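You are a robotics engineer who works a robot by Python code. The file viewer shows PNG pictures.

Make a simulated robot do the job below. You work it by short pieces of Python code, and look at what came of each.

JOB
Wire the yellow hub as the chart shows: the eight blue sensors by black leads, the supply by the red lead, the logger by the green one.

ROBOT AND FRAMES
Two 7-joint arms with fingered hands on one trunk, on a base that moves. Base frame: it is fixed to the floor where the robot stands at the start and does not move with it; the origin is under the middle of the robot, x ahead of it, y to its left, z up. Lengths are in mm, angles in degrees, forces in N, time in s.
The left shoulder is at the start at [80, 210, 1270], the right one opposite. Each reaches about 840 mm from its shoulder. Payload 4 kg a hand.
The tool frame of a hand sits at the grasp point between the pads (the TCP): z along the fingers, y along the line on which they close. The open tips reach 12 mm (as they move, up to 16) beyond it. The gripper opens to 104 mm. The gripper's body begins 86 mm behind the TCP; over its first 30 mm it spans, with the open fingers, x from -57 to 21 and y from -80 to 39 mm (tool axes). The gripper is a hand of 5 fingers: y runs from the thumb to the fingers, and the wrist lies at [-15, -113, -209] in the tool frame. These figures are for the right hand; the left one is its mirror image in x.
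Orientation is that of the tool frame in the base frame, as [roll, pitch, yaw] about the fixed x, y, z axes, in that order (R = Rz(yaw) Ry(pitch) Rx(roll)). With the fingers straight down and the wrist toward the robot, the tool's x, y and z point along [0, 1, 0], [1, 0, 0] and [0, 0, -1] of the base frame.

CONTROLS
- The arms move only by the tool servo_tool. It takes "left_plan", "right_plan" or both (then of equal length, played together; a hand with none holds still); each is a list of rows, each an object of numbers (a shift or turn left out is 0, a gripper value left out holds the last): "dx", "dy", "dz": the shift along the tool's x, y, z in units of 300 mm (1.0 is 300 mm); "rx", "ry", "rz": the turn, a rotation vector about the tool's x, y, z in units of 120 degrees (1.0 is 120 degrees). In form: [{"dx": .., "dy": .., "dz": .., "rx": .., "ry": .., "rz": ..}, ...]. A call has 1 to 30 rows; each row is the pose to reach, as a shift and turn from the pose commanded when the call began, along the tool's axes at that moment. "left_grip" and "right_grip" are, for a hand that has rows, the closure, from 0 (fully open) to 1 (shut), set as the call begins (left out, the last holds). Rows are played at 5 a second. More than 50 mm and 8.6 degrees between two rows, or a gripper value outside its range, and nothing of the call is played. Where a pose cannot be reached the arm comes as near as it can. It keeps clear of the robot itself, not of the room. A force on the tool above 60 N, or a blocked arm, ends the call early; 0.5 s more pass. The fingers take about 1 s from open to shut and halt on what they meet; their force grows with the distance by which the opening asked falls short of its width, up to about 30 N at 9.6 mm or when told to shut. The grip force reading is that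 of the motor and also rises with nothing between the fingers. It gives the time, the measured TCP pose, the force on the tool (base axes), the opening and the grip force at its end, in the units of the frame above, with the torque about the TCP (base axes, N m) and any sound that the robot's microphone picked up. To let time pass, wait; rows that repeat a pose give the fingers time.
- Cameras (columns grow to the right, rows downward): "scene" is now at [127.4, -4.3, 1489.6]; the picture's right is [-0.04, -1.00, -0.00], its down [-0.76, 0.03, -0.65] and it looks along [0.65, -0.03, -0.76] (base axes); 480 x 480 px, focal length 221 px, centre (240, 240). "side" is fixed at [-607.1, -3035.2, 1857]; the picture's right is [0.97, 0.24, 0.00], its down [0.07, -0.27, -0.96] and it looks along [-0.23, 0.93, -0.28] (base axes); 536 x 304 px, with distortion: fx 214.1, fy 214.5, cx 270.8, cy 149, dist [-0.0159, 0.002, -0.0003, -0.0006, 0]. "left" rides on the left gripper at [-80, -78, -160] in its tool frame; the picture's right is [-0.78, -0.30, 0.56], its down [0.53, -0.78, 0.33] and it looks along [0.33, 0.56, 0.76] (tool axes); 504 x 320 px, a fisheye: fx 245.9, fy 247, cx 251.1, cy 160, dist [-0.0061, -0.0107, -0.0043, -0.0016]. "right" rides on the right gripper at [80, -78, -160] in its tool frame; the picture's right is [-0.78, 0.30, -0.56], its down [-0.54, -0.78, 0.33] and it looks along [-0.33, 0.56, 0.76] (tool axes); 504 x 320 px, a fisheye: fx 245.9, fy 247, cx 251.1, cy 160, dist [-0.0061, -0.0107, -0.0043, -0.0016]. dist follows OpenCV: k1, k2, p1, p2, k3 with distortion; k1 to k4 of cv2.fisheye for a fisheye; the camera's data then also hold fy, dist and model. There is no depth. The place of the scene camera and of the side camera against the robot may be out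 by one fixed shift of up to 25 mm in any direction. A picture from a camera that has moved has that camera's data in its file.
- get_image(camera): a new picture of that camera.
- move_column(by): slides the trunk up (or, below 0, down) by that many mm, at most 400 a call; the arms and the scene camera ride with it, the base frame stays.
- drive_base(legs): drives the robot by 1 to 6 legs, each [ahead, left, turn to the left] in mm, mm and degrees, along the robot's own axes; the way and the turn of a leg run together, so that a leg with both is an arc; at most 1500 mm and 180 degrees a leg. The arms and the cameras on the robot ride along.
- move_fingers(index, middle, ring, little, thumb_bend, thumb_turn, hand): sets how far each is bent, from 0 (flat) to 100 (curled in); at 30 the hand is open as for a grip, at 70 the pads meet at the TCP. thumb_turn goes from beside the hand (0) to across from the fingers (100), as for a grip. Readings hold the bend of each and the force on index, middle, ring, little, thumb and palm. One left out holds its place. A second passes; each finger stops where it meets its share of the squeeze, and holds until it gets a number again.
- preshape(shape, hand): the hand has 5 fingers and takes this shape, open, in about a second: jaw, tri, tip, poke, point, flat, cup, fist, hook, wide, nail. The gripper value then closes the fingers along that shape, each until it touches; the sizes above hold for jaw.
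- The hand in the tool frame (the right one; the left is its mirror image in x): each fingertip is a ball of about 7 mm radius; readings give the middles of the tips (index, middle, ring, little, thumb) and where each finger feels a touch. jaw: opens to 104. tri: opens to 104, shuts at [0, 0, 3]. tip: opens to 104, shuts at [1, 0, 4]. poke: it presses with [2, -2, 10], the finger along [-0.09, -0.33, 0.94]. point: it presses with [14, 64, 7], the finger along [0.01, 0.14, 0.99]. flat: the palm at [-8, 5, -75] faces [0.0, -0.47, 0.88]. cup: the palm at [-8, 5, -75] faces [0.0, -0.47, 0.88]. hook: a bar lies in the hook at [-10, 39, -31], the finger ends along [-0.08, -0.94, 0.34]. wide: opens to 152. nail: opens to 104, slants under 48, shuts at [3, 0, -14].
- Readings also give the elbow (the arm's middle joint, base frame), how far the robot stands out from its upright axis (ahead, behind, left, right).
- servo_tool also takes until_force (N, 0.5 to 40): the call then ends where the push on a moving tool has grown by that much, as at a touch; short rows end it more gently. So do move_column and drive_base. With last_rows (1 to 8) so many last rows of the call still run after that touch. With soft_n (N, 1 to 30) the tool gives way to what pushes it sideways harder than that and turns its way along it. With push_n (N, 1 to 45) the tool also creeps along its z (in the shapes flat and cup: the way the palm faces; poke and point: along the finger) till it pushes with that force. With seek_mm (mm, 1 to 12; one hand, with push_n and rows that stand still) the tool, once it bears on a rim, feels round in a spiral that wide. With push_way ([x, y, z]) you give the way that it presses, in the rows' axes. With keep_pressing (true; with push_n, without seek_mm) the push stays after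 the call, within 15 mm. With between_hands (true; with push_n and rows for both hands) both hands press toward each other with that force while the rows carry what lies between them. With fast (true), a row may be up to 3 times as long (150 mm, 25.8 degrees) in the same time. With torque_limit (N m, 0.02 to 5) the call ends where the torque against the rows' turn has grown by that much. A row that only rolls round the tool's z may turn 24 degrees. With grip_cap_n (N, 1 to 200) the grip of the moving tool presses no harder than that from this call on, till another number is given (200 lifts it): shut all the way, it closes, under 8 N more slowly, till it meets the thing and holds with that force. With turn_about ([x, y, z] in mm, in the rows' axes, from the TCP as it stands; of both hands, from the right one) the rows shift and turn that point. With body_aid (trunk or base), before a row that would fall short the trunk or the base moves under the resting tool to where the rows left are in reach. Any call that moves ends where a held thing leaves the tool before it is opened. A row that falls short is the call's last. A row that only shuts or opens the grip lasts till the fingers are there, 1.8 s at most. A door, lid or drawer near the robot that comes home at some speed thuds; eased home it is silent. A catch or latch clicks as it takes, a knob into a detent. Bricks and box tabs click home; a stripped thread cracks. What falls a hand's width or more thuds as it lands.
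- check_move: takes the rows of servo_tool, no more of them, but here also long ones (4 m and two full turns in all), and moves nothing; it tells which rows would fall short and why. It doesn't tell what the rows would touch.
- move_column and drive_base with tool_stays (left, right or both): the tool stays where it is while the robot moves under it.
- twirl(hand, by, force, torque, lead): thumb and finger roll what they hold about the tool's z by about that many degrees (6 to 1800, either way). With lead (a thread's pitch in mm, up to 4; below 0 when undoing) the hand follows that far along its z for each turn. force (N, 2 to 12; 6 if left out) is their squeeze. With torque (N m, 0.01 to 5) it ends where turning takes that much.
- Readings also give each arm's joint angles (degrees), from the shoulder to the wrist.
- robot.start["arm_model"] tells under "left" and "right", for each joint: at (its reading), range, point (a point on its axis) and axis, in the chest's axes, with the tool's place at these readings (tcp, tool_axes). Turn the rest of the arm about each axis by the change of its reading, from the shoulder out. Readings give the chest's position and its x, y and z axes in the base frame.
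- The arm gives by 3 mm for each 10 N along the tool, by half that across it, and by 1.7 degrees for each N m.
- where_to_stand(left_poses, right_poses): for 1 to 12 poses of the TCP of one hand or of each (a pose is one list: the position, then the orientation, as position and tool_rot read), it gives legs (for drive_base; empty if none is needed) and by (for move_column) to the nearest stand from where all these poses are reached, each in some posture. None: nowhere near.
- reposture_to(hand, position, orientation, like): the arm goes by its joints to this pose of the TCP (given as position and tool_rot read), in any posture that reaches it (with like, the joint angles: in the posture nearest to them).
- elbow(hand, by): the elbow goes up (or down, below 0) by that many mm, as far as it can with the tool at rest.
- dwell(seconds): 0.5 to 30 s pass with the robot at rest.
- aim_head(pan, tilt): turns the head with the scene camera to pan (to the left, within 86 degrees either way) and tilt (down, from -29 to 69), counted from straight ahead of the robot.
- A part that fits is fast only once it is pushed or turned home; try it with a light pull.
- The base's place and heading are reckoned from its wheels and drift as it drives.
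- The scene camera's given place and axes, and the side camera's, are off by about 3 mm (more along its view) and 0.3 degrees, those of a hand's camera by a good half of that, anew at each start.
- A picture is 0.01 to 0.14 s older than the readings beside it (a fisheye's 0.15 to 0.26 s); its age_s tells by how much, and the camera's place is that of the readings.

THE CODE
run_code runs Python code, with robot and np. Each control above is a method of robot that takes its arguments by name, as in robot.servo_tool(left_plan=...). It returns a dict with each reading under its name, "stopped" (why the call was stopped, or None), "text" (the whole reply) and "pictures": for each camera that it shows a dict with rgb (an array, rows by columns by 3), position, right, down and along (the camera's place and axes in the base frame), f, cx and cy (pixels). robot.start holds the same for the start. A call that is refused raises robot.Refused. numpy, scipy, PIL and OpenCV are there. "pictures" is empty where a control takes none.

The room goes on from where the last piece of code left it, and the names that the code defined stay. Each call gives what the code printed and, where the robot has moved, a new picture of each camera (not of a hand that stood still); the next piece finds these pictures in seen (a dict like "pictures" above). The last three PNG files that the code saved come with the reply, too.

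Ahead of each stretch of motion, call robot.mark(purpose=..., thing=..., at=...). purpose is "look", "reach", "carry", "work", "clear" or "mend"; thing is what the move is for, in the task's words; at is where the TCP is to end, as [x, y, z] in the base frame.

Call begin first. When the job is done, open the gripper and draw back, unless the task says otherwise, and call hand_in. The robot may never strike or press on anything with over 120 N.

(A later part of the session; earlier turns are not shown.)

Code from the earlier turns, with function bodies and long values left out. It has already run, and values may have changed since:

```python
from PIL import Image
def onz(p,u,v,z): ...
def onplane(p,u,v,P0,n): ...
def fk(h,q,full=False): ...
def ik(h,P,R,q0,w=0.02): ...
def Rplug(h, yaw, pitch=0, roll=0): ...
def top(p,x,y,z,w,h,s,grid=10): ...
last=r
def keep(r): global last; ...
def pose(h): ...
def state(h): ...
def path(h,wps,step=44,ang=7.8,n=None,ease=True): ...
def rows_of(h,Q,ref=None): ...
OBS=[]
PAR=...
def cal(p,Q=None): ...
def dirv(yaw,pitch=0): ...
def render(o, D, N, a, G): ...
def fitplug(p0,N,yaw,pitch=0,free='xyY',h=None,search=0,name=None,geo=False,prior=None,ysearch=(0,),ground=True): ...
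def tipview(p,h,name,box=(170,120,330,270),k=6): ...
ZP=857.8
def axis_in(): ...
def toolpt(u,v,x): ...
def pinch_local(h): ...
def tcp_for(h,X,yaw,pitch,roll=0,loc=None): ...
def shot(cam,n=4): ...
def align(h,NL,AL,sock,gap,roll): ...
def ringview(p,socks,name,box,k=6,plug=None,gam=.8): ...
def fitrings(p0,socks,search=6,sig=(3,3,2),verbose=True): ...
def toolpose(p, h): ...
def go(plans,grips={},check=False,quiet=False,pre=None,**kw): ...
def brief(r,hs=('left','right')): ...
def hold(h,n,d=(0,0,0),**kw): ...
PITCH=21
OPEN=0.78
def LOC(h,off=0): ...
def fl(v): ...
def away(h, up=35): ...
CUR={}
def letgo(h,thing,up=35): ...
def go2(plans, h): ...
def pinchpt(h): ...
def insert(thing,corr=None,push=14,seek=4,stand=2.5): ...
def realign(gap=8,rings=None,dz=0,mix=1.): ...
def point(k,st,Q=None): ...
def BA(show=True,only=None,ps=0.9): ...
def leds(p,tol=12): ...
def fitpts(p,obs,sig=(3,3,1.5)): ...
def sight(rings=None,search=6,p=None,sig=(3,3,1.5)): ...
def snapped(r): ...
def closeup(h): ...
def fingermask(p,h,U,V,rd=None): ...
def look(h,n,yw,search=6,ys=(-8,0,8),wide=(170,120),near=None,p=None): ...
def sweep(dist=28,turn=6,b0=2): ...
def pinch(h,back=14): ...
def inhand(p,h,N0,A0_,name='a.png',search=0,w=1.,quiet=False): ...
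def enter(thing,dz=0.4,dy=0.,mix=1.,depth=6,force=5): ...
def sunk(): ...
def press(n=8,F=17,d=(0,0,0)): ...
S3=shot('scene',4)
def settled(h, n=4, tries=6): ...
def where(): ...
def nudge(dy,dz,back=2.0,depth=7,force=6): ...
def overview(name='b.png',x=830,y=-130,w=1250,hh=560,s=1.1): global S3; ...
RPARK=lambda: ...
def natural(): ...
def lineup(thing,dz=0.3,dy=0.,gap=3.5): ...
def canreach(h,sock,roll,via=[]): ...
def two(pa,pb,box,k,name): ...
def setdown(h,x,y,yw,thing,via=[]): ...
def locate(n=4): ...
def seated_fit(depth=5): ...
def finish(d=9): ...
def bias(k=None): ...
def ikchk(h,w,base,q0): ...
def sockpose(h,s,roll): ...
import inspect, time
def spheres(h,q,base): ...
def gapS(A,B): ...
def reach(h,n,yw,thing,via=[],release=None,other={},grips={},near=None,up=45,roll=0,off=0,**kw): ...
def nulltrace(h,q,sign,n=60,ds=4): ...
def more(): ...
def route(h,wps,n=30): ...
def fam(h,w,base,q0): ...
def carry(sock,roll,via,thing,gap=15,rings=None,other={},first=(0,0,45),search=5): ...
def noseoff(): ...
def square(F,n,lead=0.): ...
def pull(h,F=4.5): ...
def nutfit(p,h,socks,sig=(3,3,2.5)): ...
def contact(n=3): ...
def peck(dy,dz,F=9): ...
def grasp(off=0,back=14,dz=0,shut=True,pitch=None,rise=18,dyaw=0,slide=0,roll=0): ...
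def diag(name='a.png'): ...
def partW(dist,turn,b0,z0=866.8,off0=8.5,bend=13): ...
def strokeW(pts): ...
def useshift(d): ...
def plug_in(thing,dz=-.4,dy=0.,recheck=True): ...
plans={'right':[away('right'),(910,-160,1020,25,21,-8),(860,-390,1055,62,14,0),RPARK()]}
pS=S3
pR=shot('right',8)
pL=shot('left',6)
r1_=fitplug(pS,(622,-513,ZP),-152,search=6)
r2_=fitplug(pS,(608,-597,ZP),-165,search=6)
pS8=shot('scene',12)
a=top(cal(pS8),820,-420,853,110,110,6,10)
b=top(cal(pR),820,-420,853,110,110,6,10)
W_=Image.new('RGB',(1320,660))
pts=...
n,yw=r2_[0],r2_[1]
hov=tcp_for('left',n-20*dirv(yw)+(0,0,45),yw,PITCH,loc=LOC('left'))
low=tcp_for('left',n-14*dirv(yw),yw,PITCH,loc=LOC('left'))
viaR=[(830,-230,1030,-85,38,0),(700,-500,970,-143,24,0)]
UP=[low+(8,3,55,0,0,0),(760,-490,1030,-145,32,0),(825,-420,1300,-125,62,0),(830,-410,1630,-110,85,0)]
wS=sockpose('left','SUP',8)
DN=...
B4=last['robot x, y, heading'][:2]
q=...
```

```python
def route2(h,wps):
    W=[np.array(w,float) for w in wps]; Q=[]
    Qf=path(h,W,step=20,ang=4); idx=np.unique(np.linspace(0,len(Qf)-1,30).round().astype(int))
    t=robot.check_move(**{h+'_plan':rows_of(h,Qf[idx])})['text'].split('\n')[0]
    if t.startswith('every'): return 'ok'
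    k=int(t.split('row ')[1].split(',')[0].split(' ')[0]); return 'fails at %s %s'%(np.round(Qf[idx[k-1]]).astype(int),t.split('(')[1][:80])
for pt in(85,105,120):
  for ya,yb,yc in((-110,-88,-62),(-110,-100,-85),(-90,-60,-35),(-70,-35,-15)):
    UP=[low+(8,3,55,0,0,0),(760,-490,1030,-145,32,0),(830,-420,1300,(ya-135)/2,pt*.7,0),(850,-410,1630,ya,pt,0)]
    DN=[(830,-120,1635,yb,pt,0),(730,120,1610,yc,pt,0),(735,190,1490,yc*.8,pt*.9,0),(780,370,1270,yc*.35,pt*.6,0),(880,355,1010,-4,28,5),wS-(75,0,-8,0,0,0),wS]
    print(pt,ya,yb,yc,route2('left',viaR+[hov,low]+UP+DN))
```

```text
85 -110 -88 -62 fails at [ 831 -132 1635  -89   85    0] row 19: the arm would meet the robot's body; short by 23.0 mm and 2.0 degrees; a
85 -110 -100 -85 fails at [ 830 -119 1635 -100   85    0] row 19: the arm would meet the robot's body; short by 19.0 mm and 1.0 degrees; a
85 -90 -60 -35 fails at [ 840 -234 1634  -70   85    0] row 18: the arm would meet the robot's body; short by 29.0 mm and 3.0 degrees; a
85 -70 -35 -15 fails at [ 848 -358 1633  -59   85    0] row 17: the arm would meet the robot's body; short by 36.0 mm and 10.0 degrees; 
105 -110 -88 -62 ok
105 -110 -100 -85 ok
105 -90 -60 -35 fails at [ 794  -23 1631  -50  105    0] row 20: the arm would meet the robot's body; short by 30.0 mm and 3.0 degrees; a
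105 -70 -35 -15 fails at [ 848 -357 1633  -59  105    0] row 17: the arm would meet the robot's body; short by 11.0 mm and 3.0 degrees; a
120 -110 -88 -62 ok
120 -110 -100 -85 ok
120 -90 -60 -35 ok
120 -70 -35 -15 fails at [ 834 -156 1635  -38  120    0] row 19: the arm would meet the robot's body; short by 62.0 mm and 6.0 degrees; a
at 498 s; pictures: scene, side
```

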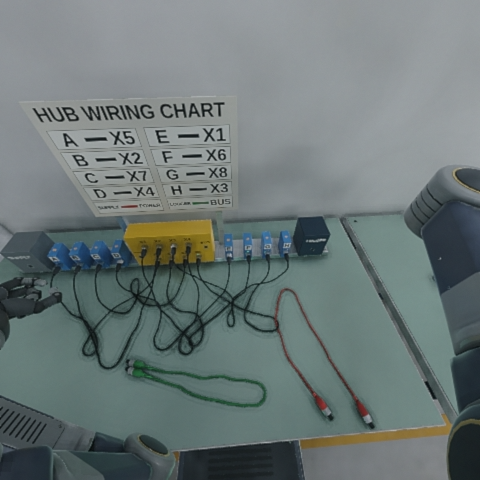

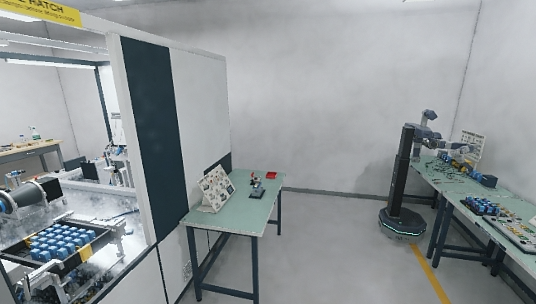

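```python
print(reach('left',n,yw,'red lead',via=viaR))
```

```text
L t 502.4 [ 628.8 -594.3  889.5 -161.4   21.     0.1] F [-0.6, 0.1, 0.0] w 23.0 ff [0.1, 0.0, 0.1, 0.0, 0.0, 0.1] q [-91  23  28  84  13 -70  -4] elb [ 533 -206  988]
plug (array([ 608. , -600.8,  857.8]), -162.519416235837, 0.0)
None
at 502 s; pictures: scene, left, side, a.png
```

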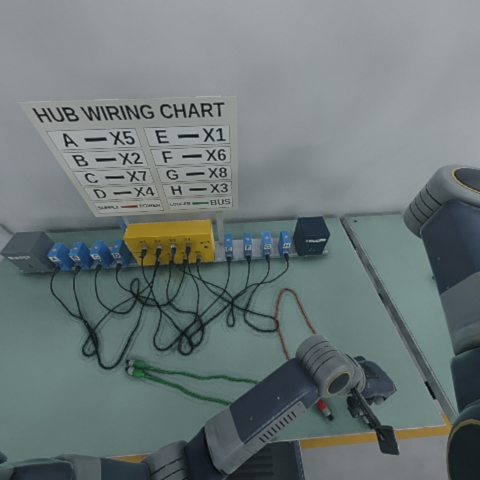

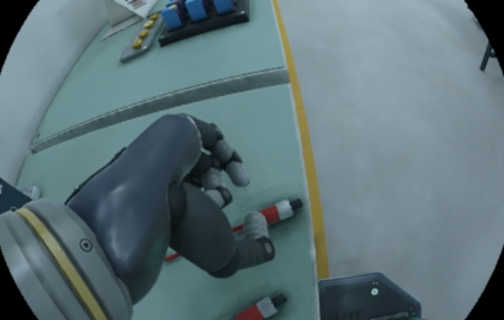

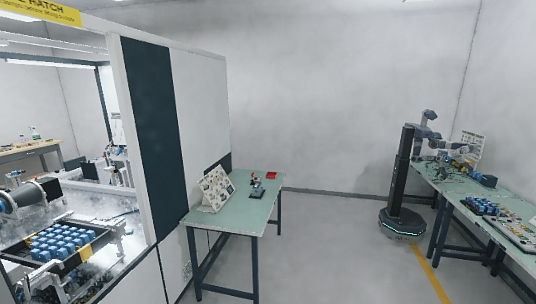

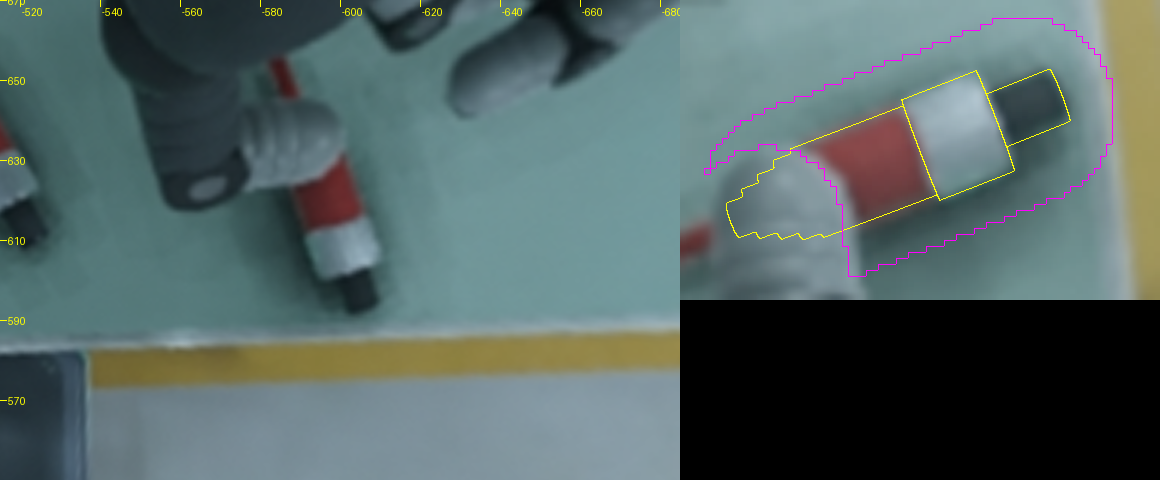

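```python
if grasp(back=14.5):
    s=state('left')
    UP=[s+(8,3,55,0,0,0),(760,-490,1030,-145,32,0),(825,-425,1300,-124,75,0),(835,-415,1630,-110,110,0)]
    DN=[(820,-120,1635,-94,110,0),(720,120,1610,-72,110,0),(725,190,1490,-58,98,0),(775,370,1270,-25,65,0),(880,355,1010,-4,28,5),wS-(75,0,-8,0,0,0),wS]
    t=route2('left',UP+DN); print(t)
    if t=='ok':
        robot.mark(purpose='carry',thing='red lead to the supply',at=fl(wS[:3]))
        r=go2({'left':UP},'left'); time.sleep(1.5)
        p=shot('scene',2); Image.fromarray(p['rgb']).resize((1100,1100),Image.BICUBIC).save('a.png')
```

```text
L t 503.7 [ 619.  -595.7  844.2 -162.3   21.1   -0.2] F [0.0, 0.5, 0.8] w 23.0 ff [0.1, 0.7, 0.0, 0.1, 0.6, 0.1] q [-91  21  28  77  16 -62  -7] elb [ 532 -196  983]
  > left_touch: [-, [10.0, 1.7, -22.9], -, -, [2.1, -21.7, -7.2]]
L t 506.7 [ 617.6 -596.3  843.3 -162.3   21.1   -0.1] F [0.1, 1.3, 2.8] w 11.5 ff [6.5, 0.1, 0.1, 0.1, 6.0, 0.0] q [-91  21  28  77  16 -62  -7] elb [ 532 -195  983]
  > left_mean force: [0.04, 0.36, 3.35]
  > left_touch: [[-2.8, 7.2, -12.8], -, -, -, [-1.9, -8.2, -15.4]]
in hand: nut [-15.8  -1.6  -9.8] skew -1.9
ok
L t 513.7 [ 836.7 -414.3 1627.1 -110.1  110.3   -0.1] F [0.5, 0.4, -0.6] w 9.2 ff [10.4, 0.1, 0.1, 0.1, 10.4, 0.1] q [-37  91  16  94  37 -88  92] elb [ 779 -291 1257]
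  > left_touch: [[-4.4, 7.1, -14.1], -, -, -, [-3.4, -7.0, -14.2]]
at 515 s; pictures: scene, left, side, c.png, a.png
```

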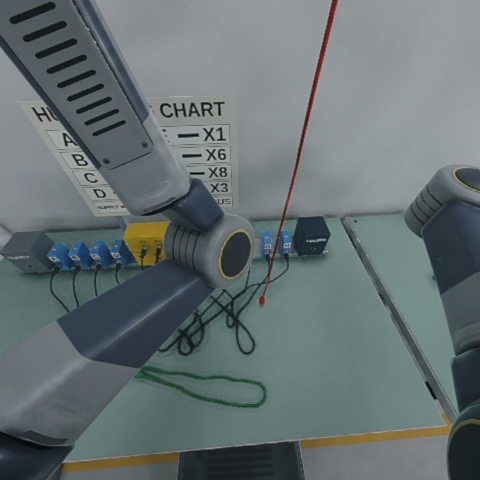

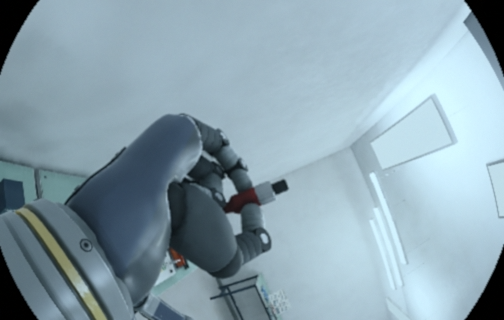

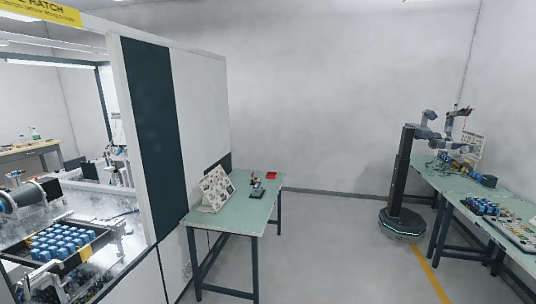

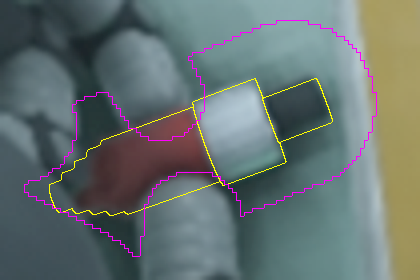

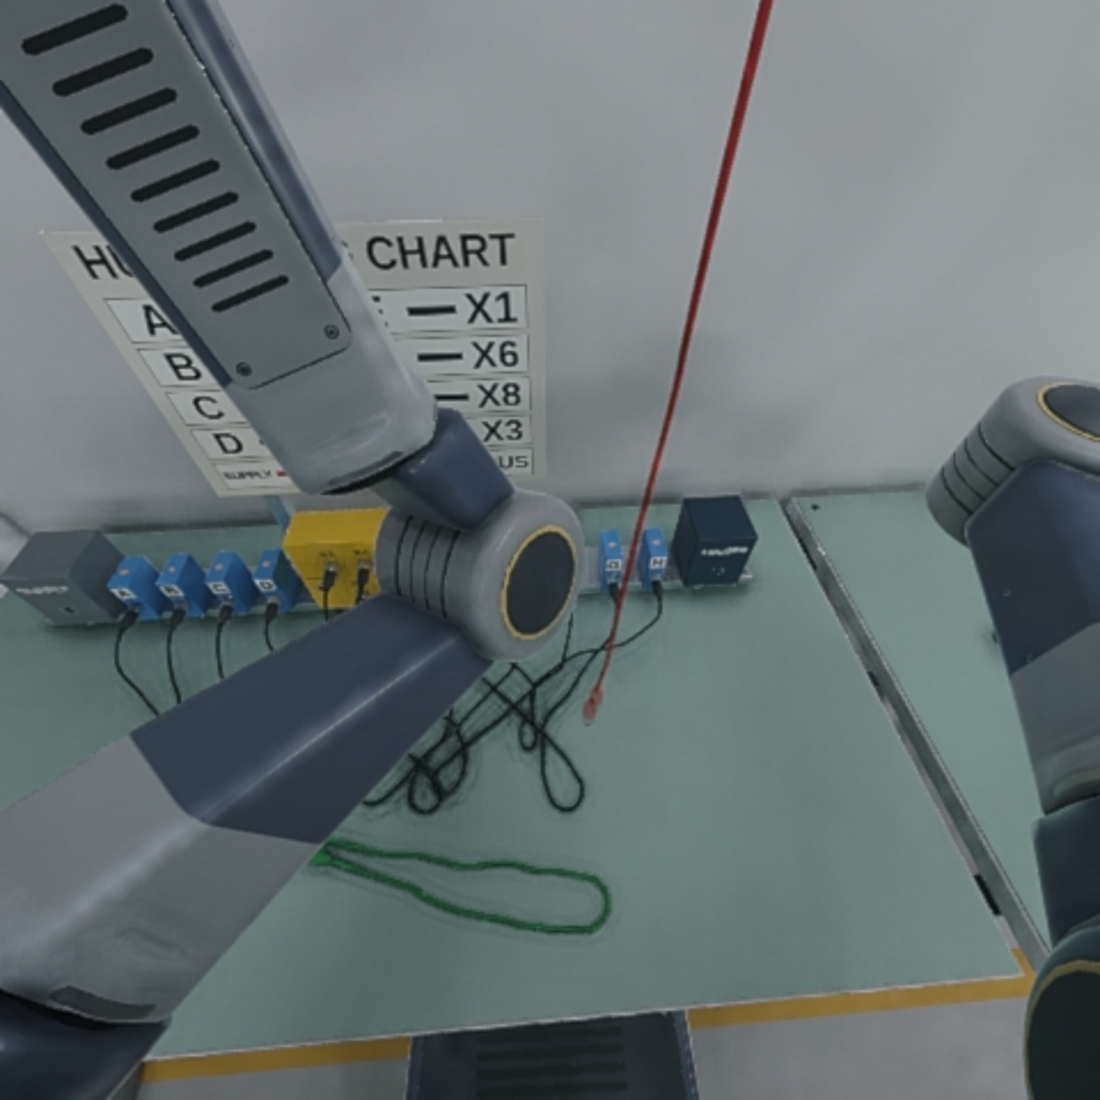

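```python
q=cal(p); pp=pinchpt('left'); print(pp, onplane(q,590/2.2917-.5,722/2.2917-.5,pp,np.array([1.,0,0])))
def simarm(h,wps,T=None):
    Q=path(h,[np.array(w,float) for w in wps],step=30,ang=6); q=np.array(last[h+'_joint angles']); B=last['robot x, y, heading'][:2]; o=np.r_[B,1270]; out=[]
    for w in Q:
        q,e=ik(h,w[:3]-o,Rplug(h,*w[3:]),q); pts=fk(h,q,True)[2]; S=np.array([a+(b-a)*f+o for a,b in((pts[1],pts[3]),(pts[3],pts[5])) for f in np.linspace(0,1,8)])
        end=np.r_[w[:2],850] if (T is None or w[2]>1530) else np.r_[T,850]
        C=np.array([w[:3]+(end-w[:3])*f for f in np.linspace(.1,1,25)]); out.append((np.round(w).astype(int),np.round(pts[3]+o).astype(int),int(np.linalg.norm(S[:,None]-C[None],axis=2).min()),round(e,1)))
    return out
DN=[(825,-120,1635,-100,110,0),(745,150,1610,-85,110,0),(745,215,1490,-72,98,0),(800,380,1270,-35,62,0),(885,355,1010,-4,28,5),wS-(75,0,-8,0,0,0),wS]
for o_ in simarm('left',DN,(740,185))[::4]: print(*o_)
print(route2('left',DN))
```

```text
[ 841.1 -400.7 1624.5] [ 841.1 -377.2  877.7]
[ 837 -396 1628 -110  110    0] [ 786 -283 1260] 124 0.0
[ 834 -277 1634 -106  110    0] [ 818 -226 1299] 54 0.0
[ 828 -158 1635 -102  110    0] [ 841 -120 1318] 40 0.0
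[ 808  -41 1633  -97  110    0] [ 821    5 1313] 42 0.0
[ 766   70 1624  -91  110    0] [ 755  107 1302] 40 0.0
[ 745  173 1585  -81  108    0] [ 671  168 1275] 75 0.0
[ 745  224 1477  -70   96    0] [ 595  185 1211] 149 0.0
[ 761  305 1392  -56   83    0] [ 557  188 1206] 202 0.0
[ 791  374 1301  -40   67    0] [ 544  182 1180] 233 0.0
[ 824  377 1188  -24   50    1] [ 543  142 1099] 244 0.0
[ 861  365 1076  -11   34    3] [ 555   93 1044] 240 0.0
[898 344 965   0  25   6] [ 575   48 1013] 227 0.0
[971 322 892   6  22   8] [ 624   50 1025] 207 0.0
ok
at 519 s; pictures: scene, side
```

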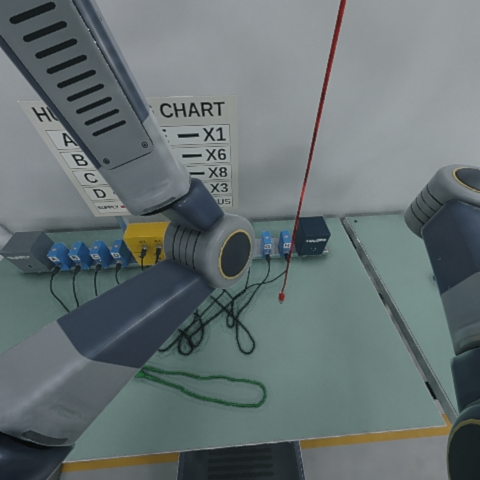

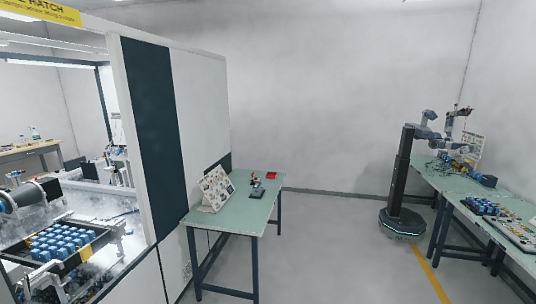

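```python
res=[]
for xm in(830,880):
  for pt in(105,120,135):
    for yb,yc in((-80,-50),(-60,-25),(-45,-5)):
      for ro in(0,-25,25):
        DN=[(xm,-260,1640,(yb-110)/2,(pt+110)/2,ro*.6),(xm,-90,1645,yb,pt,ro),(760,150,1610,yc,pt,ro),(745,215,1490,yc*.8,pt*.85,ro*.7),(800,380,1270,yc*.3,pt*.55,0),(885,355,1010,-2,28,5),wS-(75,0,-8,0,0,0),wS]
        o_=simarm('left',DN,(745,185)); res.append((min(x[2] for x in o_),max(x[3] for x in o_),(xm,pt,yb,yc,ro),DN))
res.sort(key=lambda x:-x[0]); k=0
for r_ in res[:16]: print(r_[:3],route2('left',r_[3]))
```

```text
(87, np.float64(0.0), (880, 105, -80, -50, -25)) fails at [ 880  -91 1645  -80  105  -25] row 7: the arm would meet the robot's body; short by 10.0 mm and 1.0 degrees; an
(87, np.float64(0.0), (880, 105, -45, -5, -25)) fails at [ 880 -113 1645  -49  105  -25] row 7: the arm would meet the robot's body; short by 45.0 mm and 9.0 degrees; an
(85, np.float64(0.0), (880, 105, -60, -25, -25)) fails at [ 880  -91 1645  -60  105  -25] row 7: the arm would meet the robot's body; short by 32.0 mm and 5.0 degrees; an
(82, np.float64(0.0), (830, 105, -45, -5, -25)) fails at [ 830 -173 1643  -60  106  -22] row 6: the arm would meet the robot's body; short by 41.0 mm and 9.0 degrees; an
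(74, np.float64(0.0), (830, 105, -80, -50, -25)) fails at [ 830  -86 1645  -80  105  -25] row 7: the arm would meet the robot's body; short by 59.0 mm and 6.0 degrees; an
(74, np.float64(0.0), (830, 105, -60, -25, -25)) fails at [ 830 -145 1644  -68  105  -23] row 6: the arm would meet the robot's body; short by 40.0 mm and 7.0 degrees; an
(68, np.float64(0.0), (880, 135, -45, -5, 25)) ok
(67, np.float64(0.0), (880, 135, -45, -5, 0)) ok
(65, np.float64(0.0), (880, 135, -60, -25, 0)) ok
(64, np.float64(0.0), (880, 135, -45, -5, -25)) ok
(63, np.float64(0.0), (880, 120, -80, -50, -25)) ok
(63, np.float64(35.6), (880, 135, -60, -25, -25)) ok
(62, np.float64(0.0), (880, 120, -60, -25, -25)) fails at [ 850    3 1640  -46  120  -25] row 9: the arm would meet the robot's body; short by 5.0 mm and 1.0 degrees; ano
(62, np.float64(0.0), (880, 135, -80, -50, 0)) ok
(59, np.float64(0.0), (830, 120, -45, -5, -25)) fails at [ 830 -120 1645  -50  120  -24] row 7: the arm would meet the robot's body; short by 59.0 mm and 12.0 degrees; a
(59, np.float64(0.0), (880, 120, -45, -5, -25)) fails at [ 802   77 1630  -13  120  -25] row 11: the arm would meet the robot's body; short by 29.0 mm and 4.0 degrees; a
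at 523 s; pictures: scene, side
```

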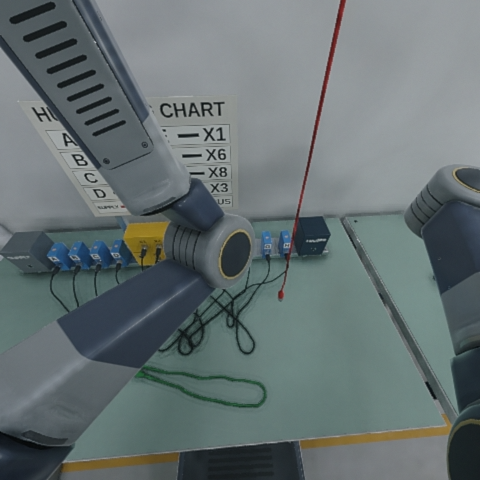

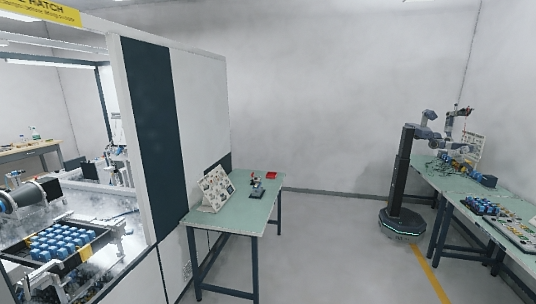

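```python
s=state('left'); sh=np.array([B4[0]+77,B4[1]+210]); d=s[:2]-sh; R_=np.linalg.norm(d); a0=np.degrees(np.arctan2(d[1],d[0])); print(R_,a0)
def arc(a,rad,z,pt=110,dy=0): return (*(sh+rad*dirv(a)[:2]),z,s[3]+a-a0+dy,pt,0)
for rad,z in((415,1720),(400,1720)):
    DN=[arc(-25,rad,z-25),arc(0,rad,z),arc(25,rad,z-20),arc(48,rad+5,1640),arc(64,430,1555,105,-5),(760,385,1380,-5,78,0),(850,415,1180,0,48,0),(900,345,990,3,26,5),wS-(75,0,-8,0,0,0),wS]
    o_=simarm('left',DN,(725,285)); print(min(x[2] for x in o_),route2('left',DN))
for x in o_[::4]: print(*x)
```

```text
425.7636081207506 -46.55124273372302
123 ok
110 fails at [ 905   68 1699  -38  110    0] row 10: the arm would meet the robot's body; short by 19.0 mm and 3.0 degrees; a
[ 845 -401 1636 -108  110    0] [ 787 -282 1265] 132 0.0
[ 895 -306 1686  -93  110    0] [ 816 -221 1322] 115 0.0
[ 930 -195 1712  -77  110    0] [ 829 -153 1354] 110 0.0
[ 942  -78 1719  -60  110    0] [ 828  -86 1368] 115 0.0
[ 916   37 1705  -43  110    0] [ 818  -25 1366] 115 0.0
[ 863  138 1674  -25  110    0] [ 801   30 1349] 124 0.0
[ 792  218 1623  -12  110    0] [ 777   78 1322] 137 0.0
[ 732  285 1550   -5  105    0] [ 743  120 1286] 154 0.0
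[ 745  353 1453   -5   90    0] [ 715  140 1235] 178 0.0
[ 771  393 1345   -5   73    0] [ 700  136 1182] 207 0.0
[ 824  412 1240   -2   56    0] [ 708  104 1129] 232 0.0
[ 865  406 1129    1   41    1] [ 707   61 1079] 241 0.0
[ 891  357 1024    2   29    4] [ 686   -3 1025] 240 0.0
[920 325 913   5  22   8] [ 661  -46 1000] 233 0.0
[1007  322  890    6   22    8] [ 709  -26 1031] 227 0.0
at 530 s; pictures: scene, side
```

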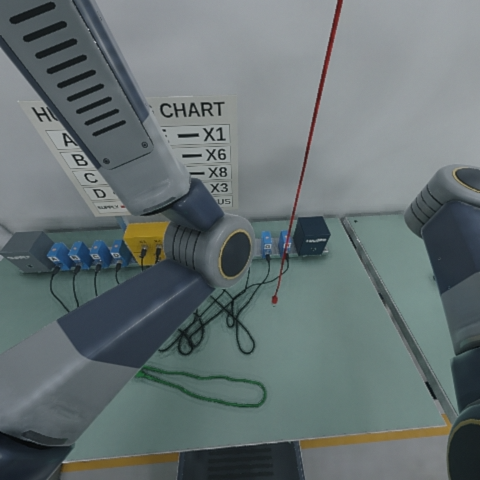

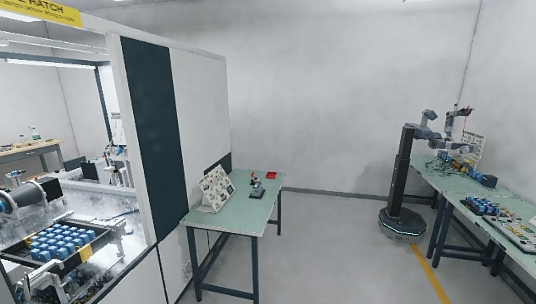

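```python
DN=[arc(-25,425,1715),arc(0,425,1745),arc(25,425,1730),arc(48,425,1660),arc(65,425,1565,105,-5),(750,375,1400,-5,80,0),(840,415,1190,0,48,0),(895,350,995,3,26,5)]
print(carry('SUP',8,DN,'red lead to the supply',rings=['SUP'],first=None))
overview(x=800,y=150,w=760,hh=500,s=1.6)
```

```text
88 rows: left hand would fall short: row 8, 9, 10, 11, 12, 13, 14, 15, 16, 17 (row 8: the arm would meet the robot's body; short by 59.0 mm and 8.0 degrees; another posture of the arm reaches the last pose; with body_aid the robot looks for a place from which the rows are in reach)
left fingertips at the last pose, as now bent (base frame): [[1011.0, 333.0, 909.0], [985.0, 313.0, 945.0], [967.0, 309.0, 945.0], [954.0, 307.0, 945.0], [1013.0, 309.0, 907.0]]
False
at 531 s; pictures: scene, side, b.png
```

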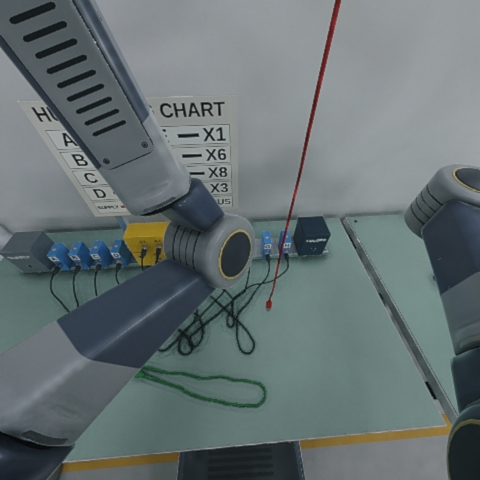

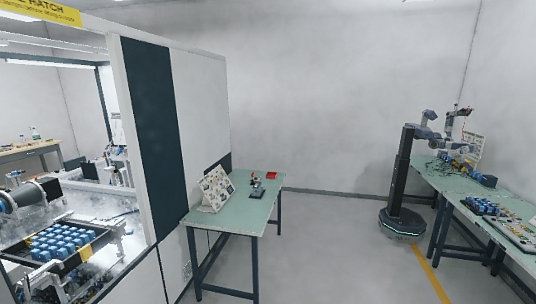

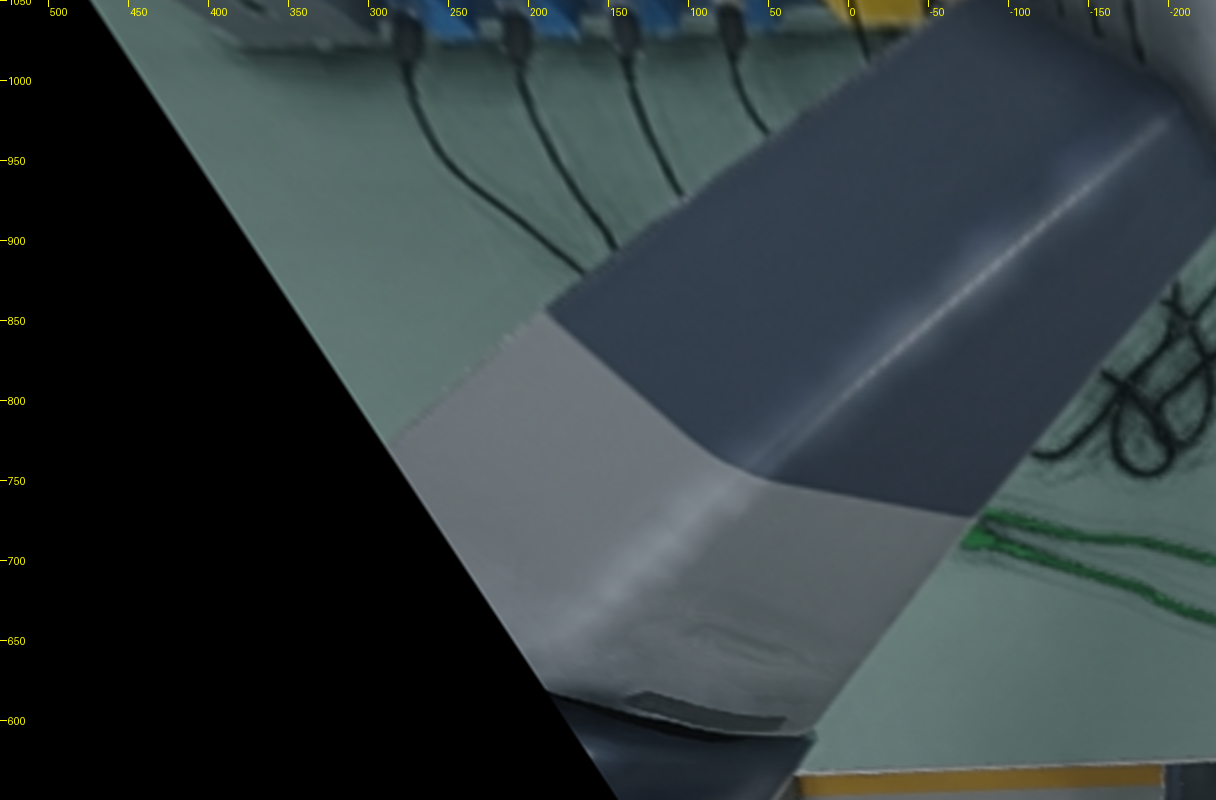

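```python
def mk(pt,z,rad=425): return [arc(-25,rad,z-30,pt-6),arc(0,rad,z,pt),arc(25,rad,z-15,pt),arc(48,rad,1660,pt-4),arc(65,rad,1565,pt-14,-5),(750,375,1400,-5,85,0),(840,415,1190,0,50,0),(895,350,995,3,26,5)]
for pt in(120,130,140):
    for z in(1720,1745,1790):
        DN=mk(pt,z); o_=simarm('left',DN,(725,285)); print(pt,z,min(x[2] for x in o_),max(x[1][2] for x in o_),route2('left',DN[:5]),route2('left',DN+[wS-(75,0,-8,0,0,0),wS]))
```

```text
120 1720 126 1340 ok ok
120 1745 131 1361 ok ok
120 1790 136 1398 fails at [ 965 -154 1787  -70  119    0] row 11: the arm would meet the robot's body; short by 9.0 mm and 1.0 degrees; an fails at [ 969 -116 1790  -65  120    0] row 7: the arm would meet the robot's body; short by 47.0 mm and 6.0 degrees; an
130 1720 125 1318 ok ok
130 1745 126 1339 ok ok
130 1790 133 1376 ok ok
140 1720 126 1300 ok ok
140 1745 127 1321 ok ok
140 1790 129 1357 ok ok
at 531 s; pictures: scene, side
```

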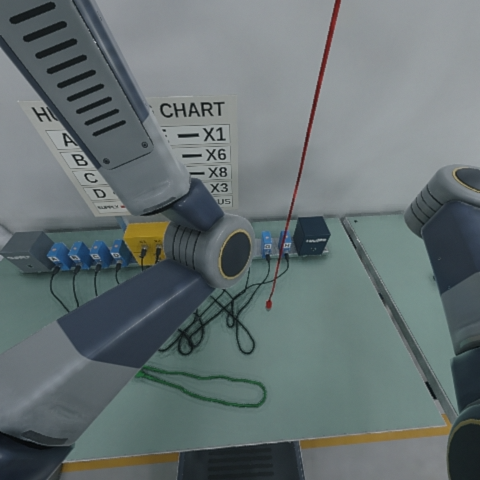

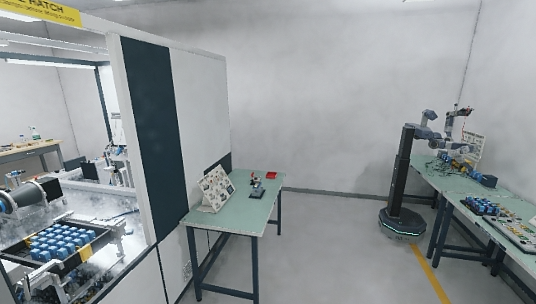

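```python
print(carry('SUP',8,mk(130,1740),'red lead to the supply',rings=['SUP'],first=None))
overview(x=800,y=150,w=760,hh=500,s=1.6)
```

```text
L t 542.7 [975.4 323.3 895.5   5.6  21.7   8.4] F [-0.1, 0.4, -0.1] w 9.1 ff [10.9, 0.0, 0.1, 0.1, 10.4, 0.0] q [ 26  36  21  62 -38 -52  64] elb [ 690  -38 1013]
  > left_touch: [[-2.3, 5.8, -12.3], -, -, -, [-3.1, -7.2, -15.0]]
camera shift [-0.  -2.1 -0. ] ['lA'] rms px 0.00
nut [987.8 317.2 909.5] yaw 1.9 pitch 5.3 | tool nut [-16.6  -2.2  -9.7] tip [-32.1  -3.   -5.2] lean 15.9 skew -2.9
tip - socket (along,left,up) [-10.3  -1.8   6.8]
None
at 543 s; pictures: scene, left, side, a.png, b.png
```

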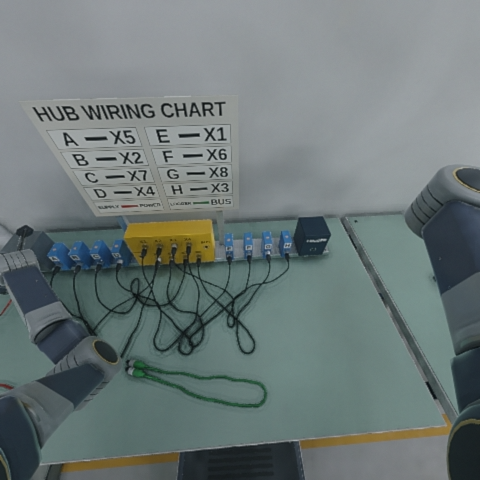

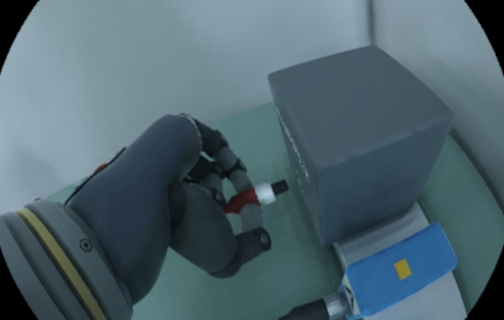

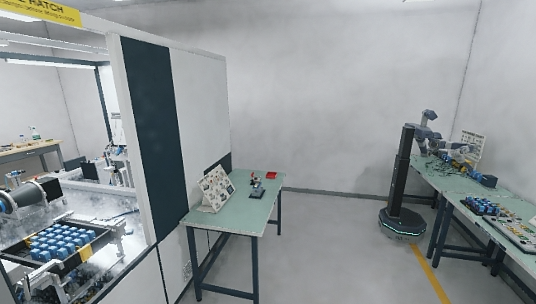

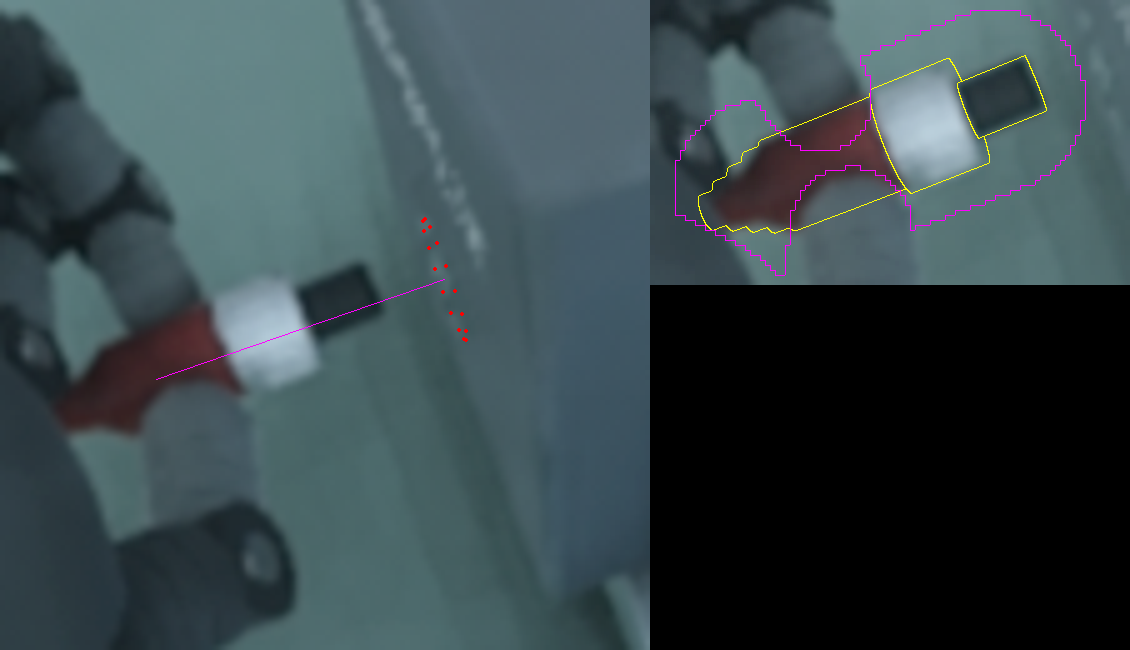

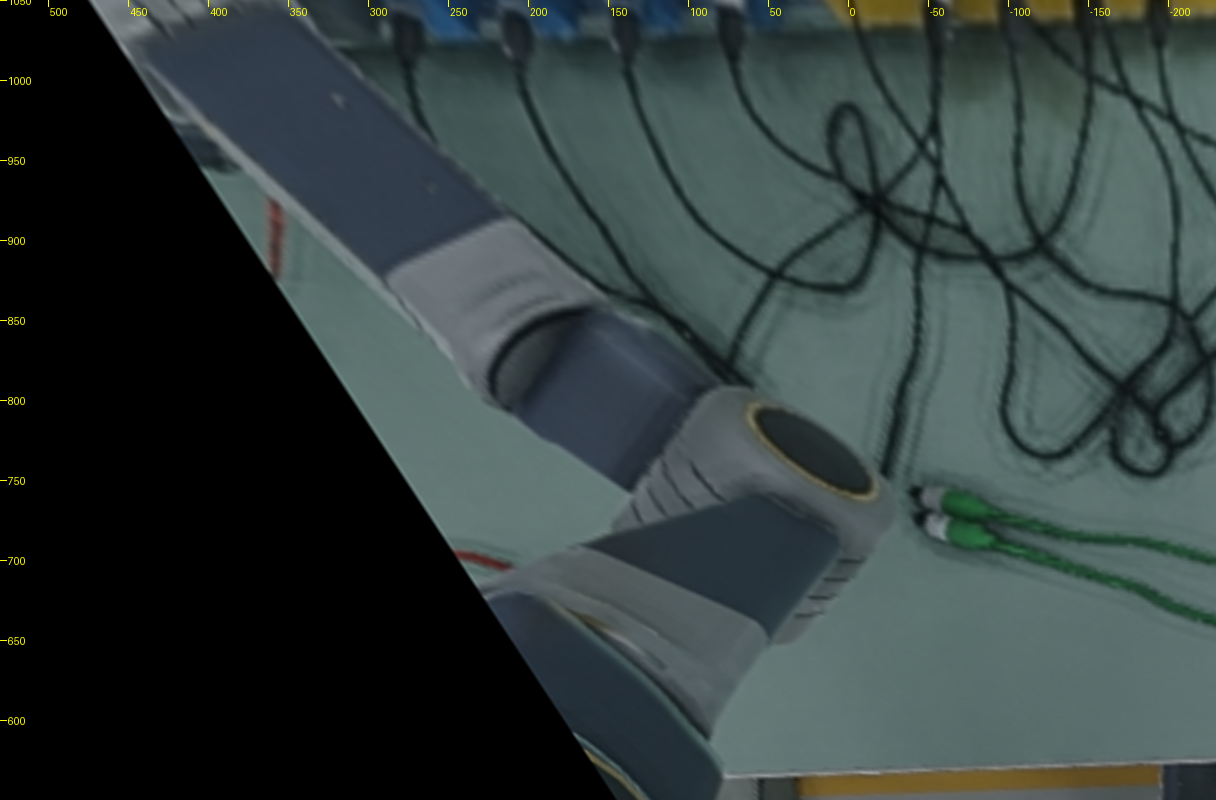

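```python
def square(F,n,lead=0.):
    h=CUR['h']; ey=np.cross([0,0,1],axis_in()); th=-pose(h)[1][:,1]; e=noseoff()
    c=np.clip(-e[1],-2.5,2.5)*ey+np.array([0,0,np.clip(.8-e[2],-2.5,2.5)])+th*(.3+lead); c-=(c@axis_in())*axis_in()
    return press(n,F,d=[c*.4,c*.8,c])
b=bias(3.0); print(b); lineup('red lead into the supply',gap=5,**b); print(noseoff())
CUR['NL'],CUR['AL']=CUR['NL2'],CUR['AL2']; sight(['SUP'],p=settled('left',6))
```

```text
{'dy': -1.6261672405458323, 'dz': 2.5072514257475342}
L t 544.2 [980.4 324.  891.7   4.8  16.4   8.2] F [-0.6, -0.6, -0.3] w 9.1 ff [10.6, 0.0, 0.0, 0.0, 10.5, 0.0] q [ 26  40  20  57 -42 -56  64] elb [ 703  -30 1026]
  > left_touch: [[-3.1, 5.9, -13.5], -, -, -, [-2.7, -8.4, -15.3]]
[-3.9  0.4 -2.1]
camera shift [-0.1 -2.6 -0. ] ['lA'] rms px 0.00
nut [994.9 317.8 905.7] yaw -0.6 pitch 5.4 | tool nut [-16.9  -2.   -9.8] tip [-32.7  -3.3  -6.9] lean 10.3 skew -4.6
tip - socket (along,left,up) [-3.2 -2.1  3. ]
at 544 s; pictures: scene, left, side, a.png
```

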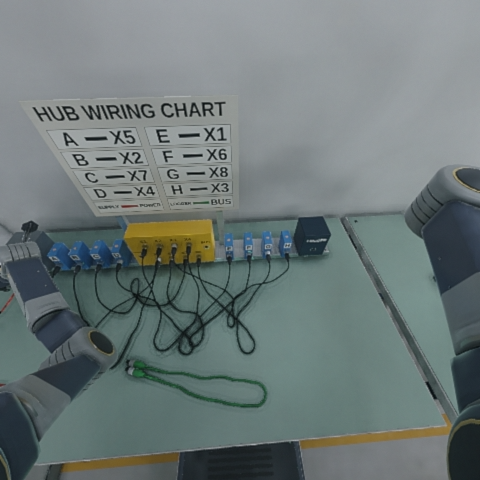

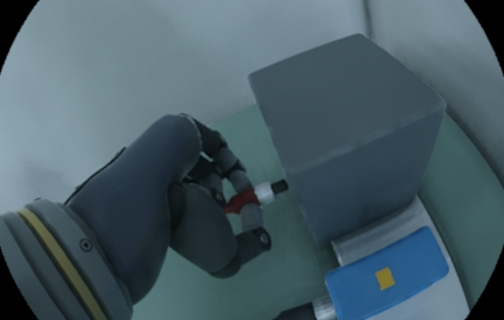

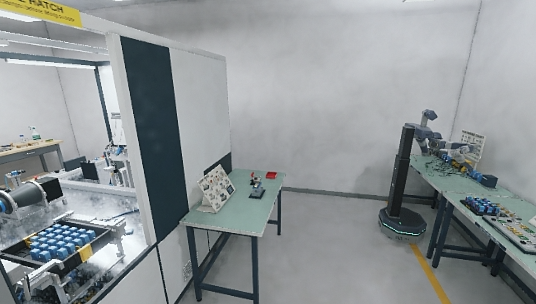

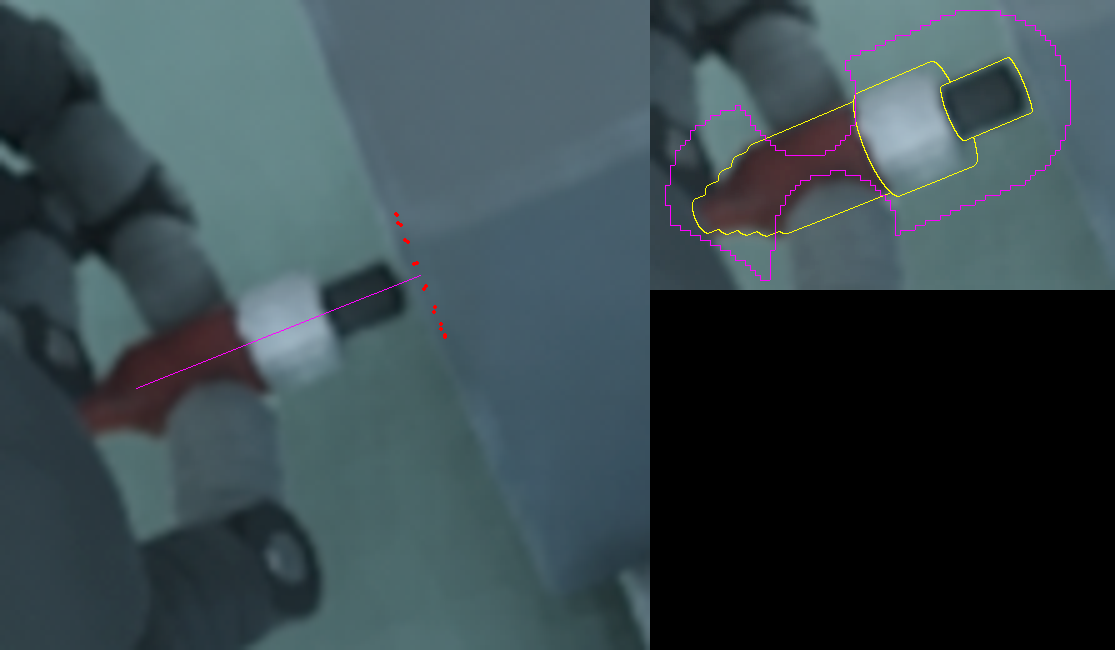

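```python
CUR['NL2'],CUR['AL2']=CUR['NL'],CUR['AL']
def push_on(c,F=9):
    h=CUR['h']; ax=axis_in(); th=-pose(h)[1][:,1]; th-=(th@ax)*ax
    hold(h,1,d=[c]); hold(h,8,d=th*.4,push_n=F,way=ax); d=sunk(); CUR['pull']=0
    if d>4.4:
        s=square(19,8,1.5)
        if not s and noseoff()[0]>8: s=press(8,19,d=[th*1,th*2+(0,0,.5),th*2.5+(0,0,1)])
    closeup(h); return CUR['pull']>1.5
print(push_on(np.array([0,0,1.7])))
```

```text
L t 544.7 [981.1 323.3 892.2   4.8  16.5   8.1] F [0.7, 0.5, 0.0] w 9.1 ff [10.8, 0.0, 0.0, 0.0, 10.4, 0.0] q [ 26  40  20  57 -42 -56  64] elb [ 703  -30 1026]
  > left_touch: [[-3.4, 5.7, -12.6], -, -, -, [-2.9, -7.1, -15.0]]
L t 546.6 [990.9 324.7 892.2   4.9  16.4   8.1] F [-7.7, -1.5, 0.3] w 8.0 ff [23.9, 0.1, 0.1, 0.0, 23.9, 0.0] q [ 26  42  20  53 -44 -56  66] elb [ 711  -28 1034]
  > left_mean force: [-4.55, -0.27, -0.15]
  > left_touch: [[-1.9, 5.9, -12.7], -, -, -, [-3.0, -7.9, -13.4]]
nose at (depth,left,up) [ 6.7  0.8 -1.6]
L t 548.3 [998.2 324.3 891.4   5.5  16.3   7.3] F [-17.4, 0.8, -1.2] w 7.7 ff [25.4, 0.0, 0.1, 0.1, 22.7, 0.0] q [ 26  44  20  50 -45 -56  68] elb [ 720  -24 1038]
  > left_mean force: [-14.83, 0.91, -2.11]
  > left_touch: [[-3.2, 7.0, -12.2], -, -, -, [-2.0, -6.9, -14.4]]
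  > heard: snap
nose at (depth,left,up) [14.   0.7 -2.4]
L t 549.4 [995.5 322.  892.9   5.   16.6   7.6] F [2.3, 3.6, -3.6] w 7.2 ff [26.1, 0.0, 0.0, 0.0, 22.8, 0.0] q [ 26  42  20  54 -43 -56  66] elb [ 713  -26 1035]
  > left_mean force: [1.12, 3.91, -2.9]
  > left_touch: [[-3.0, 7.5, -12.1], -, -, -, [-3.9, -6.5, -14.4]]
pull 1.3 N, gave 2.9 mm of 14.1
False
at 549 s; pictures: scene, left, side, a.png
```

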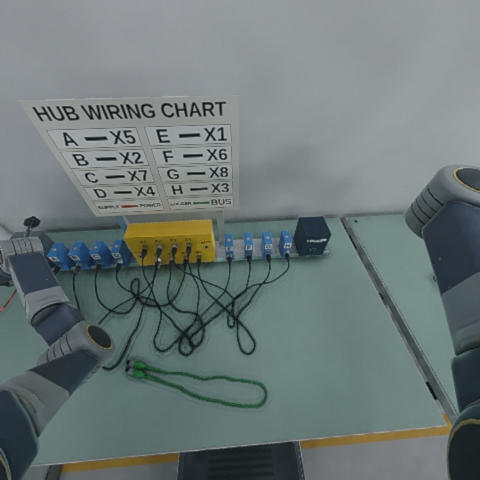

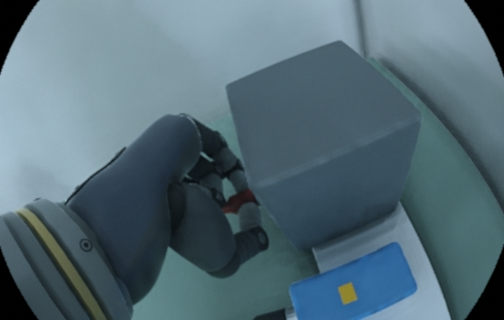

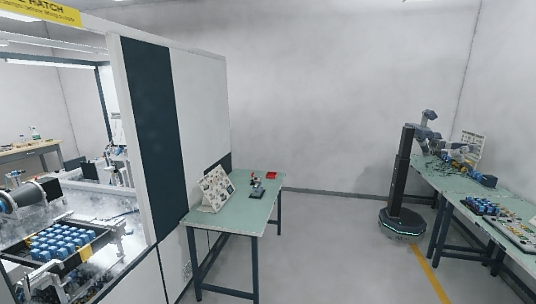

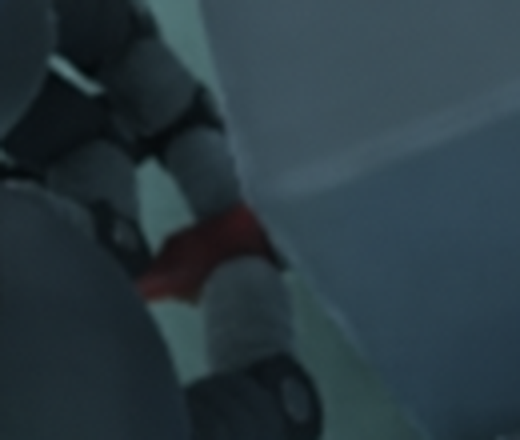

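```python
Pc=pinchpt('left'); r=hold('left',3,d=[-axis_in()*2.3+(0,1.3,-1)]); gave=(Pc-pinchpt('left'))@axis_in(); print('gave',gave)
if r['left_mean force'][0]>2.8 and gave<2:
    W=[away('left'),(880,300,985,-35,24,3),(715,205,960,-98,28,0)]; t=route2('left',W+[(700,190,845,-105,30,0)]); print(t)
    if t=='ok':
        robot.mark(purpose='reach',thing='red lead, other plug',at=[690,185,845])
        r=go({'left':W},{'left':OPEN},pre=('left',[axis_in()*2.5]*2))
        p=settled('left'); top(cal(p),720,200,ZP,420,340,2.8,20).save('a.png')
```

```text
L t 550.1 [994.1 322.  892.5   4.9  16.7   7.8] F [5.2, 2.8, -2.9] w 7.1 ff [25.3, 0.1, 0.0, 0.0, 23.5, 0.1] q [ 26  42  20  54 -43 -56  65] elb [ 713  -25 1031]
  > left_mean force: [4.43, 2.07, -1.77]
  > left_touch: [[-2.6, 6.8, -11.4], -, -, -, [-3.7, -6.8, -12.9]]
gave 1.4004951813577347
ok
L t 554.2 [713.1 205.2 961.3 -97.8  27.9  -0.1] F [-0.4, 0.9, 0.5] w 23.5 ff [0.1, 0.0, 0.0, 0.0, 0.0, 0.1] q [  98   40  -31   73   68 -115  -48] elb [ 501   73 1029]
at 554 s; pictures: scene, left, side, a.png
```

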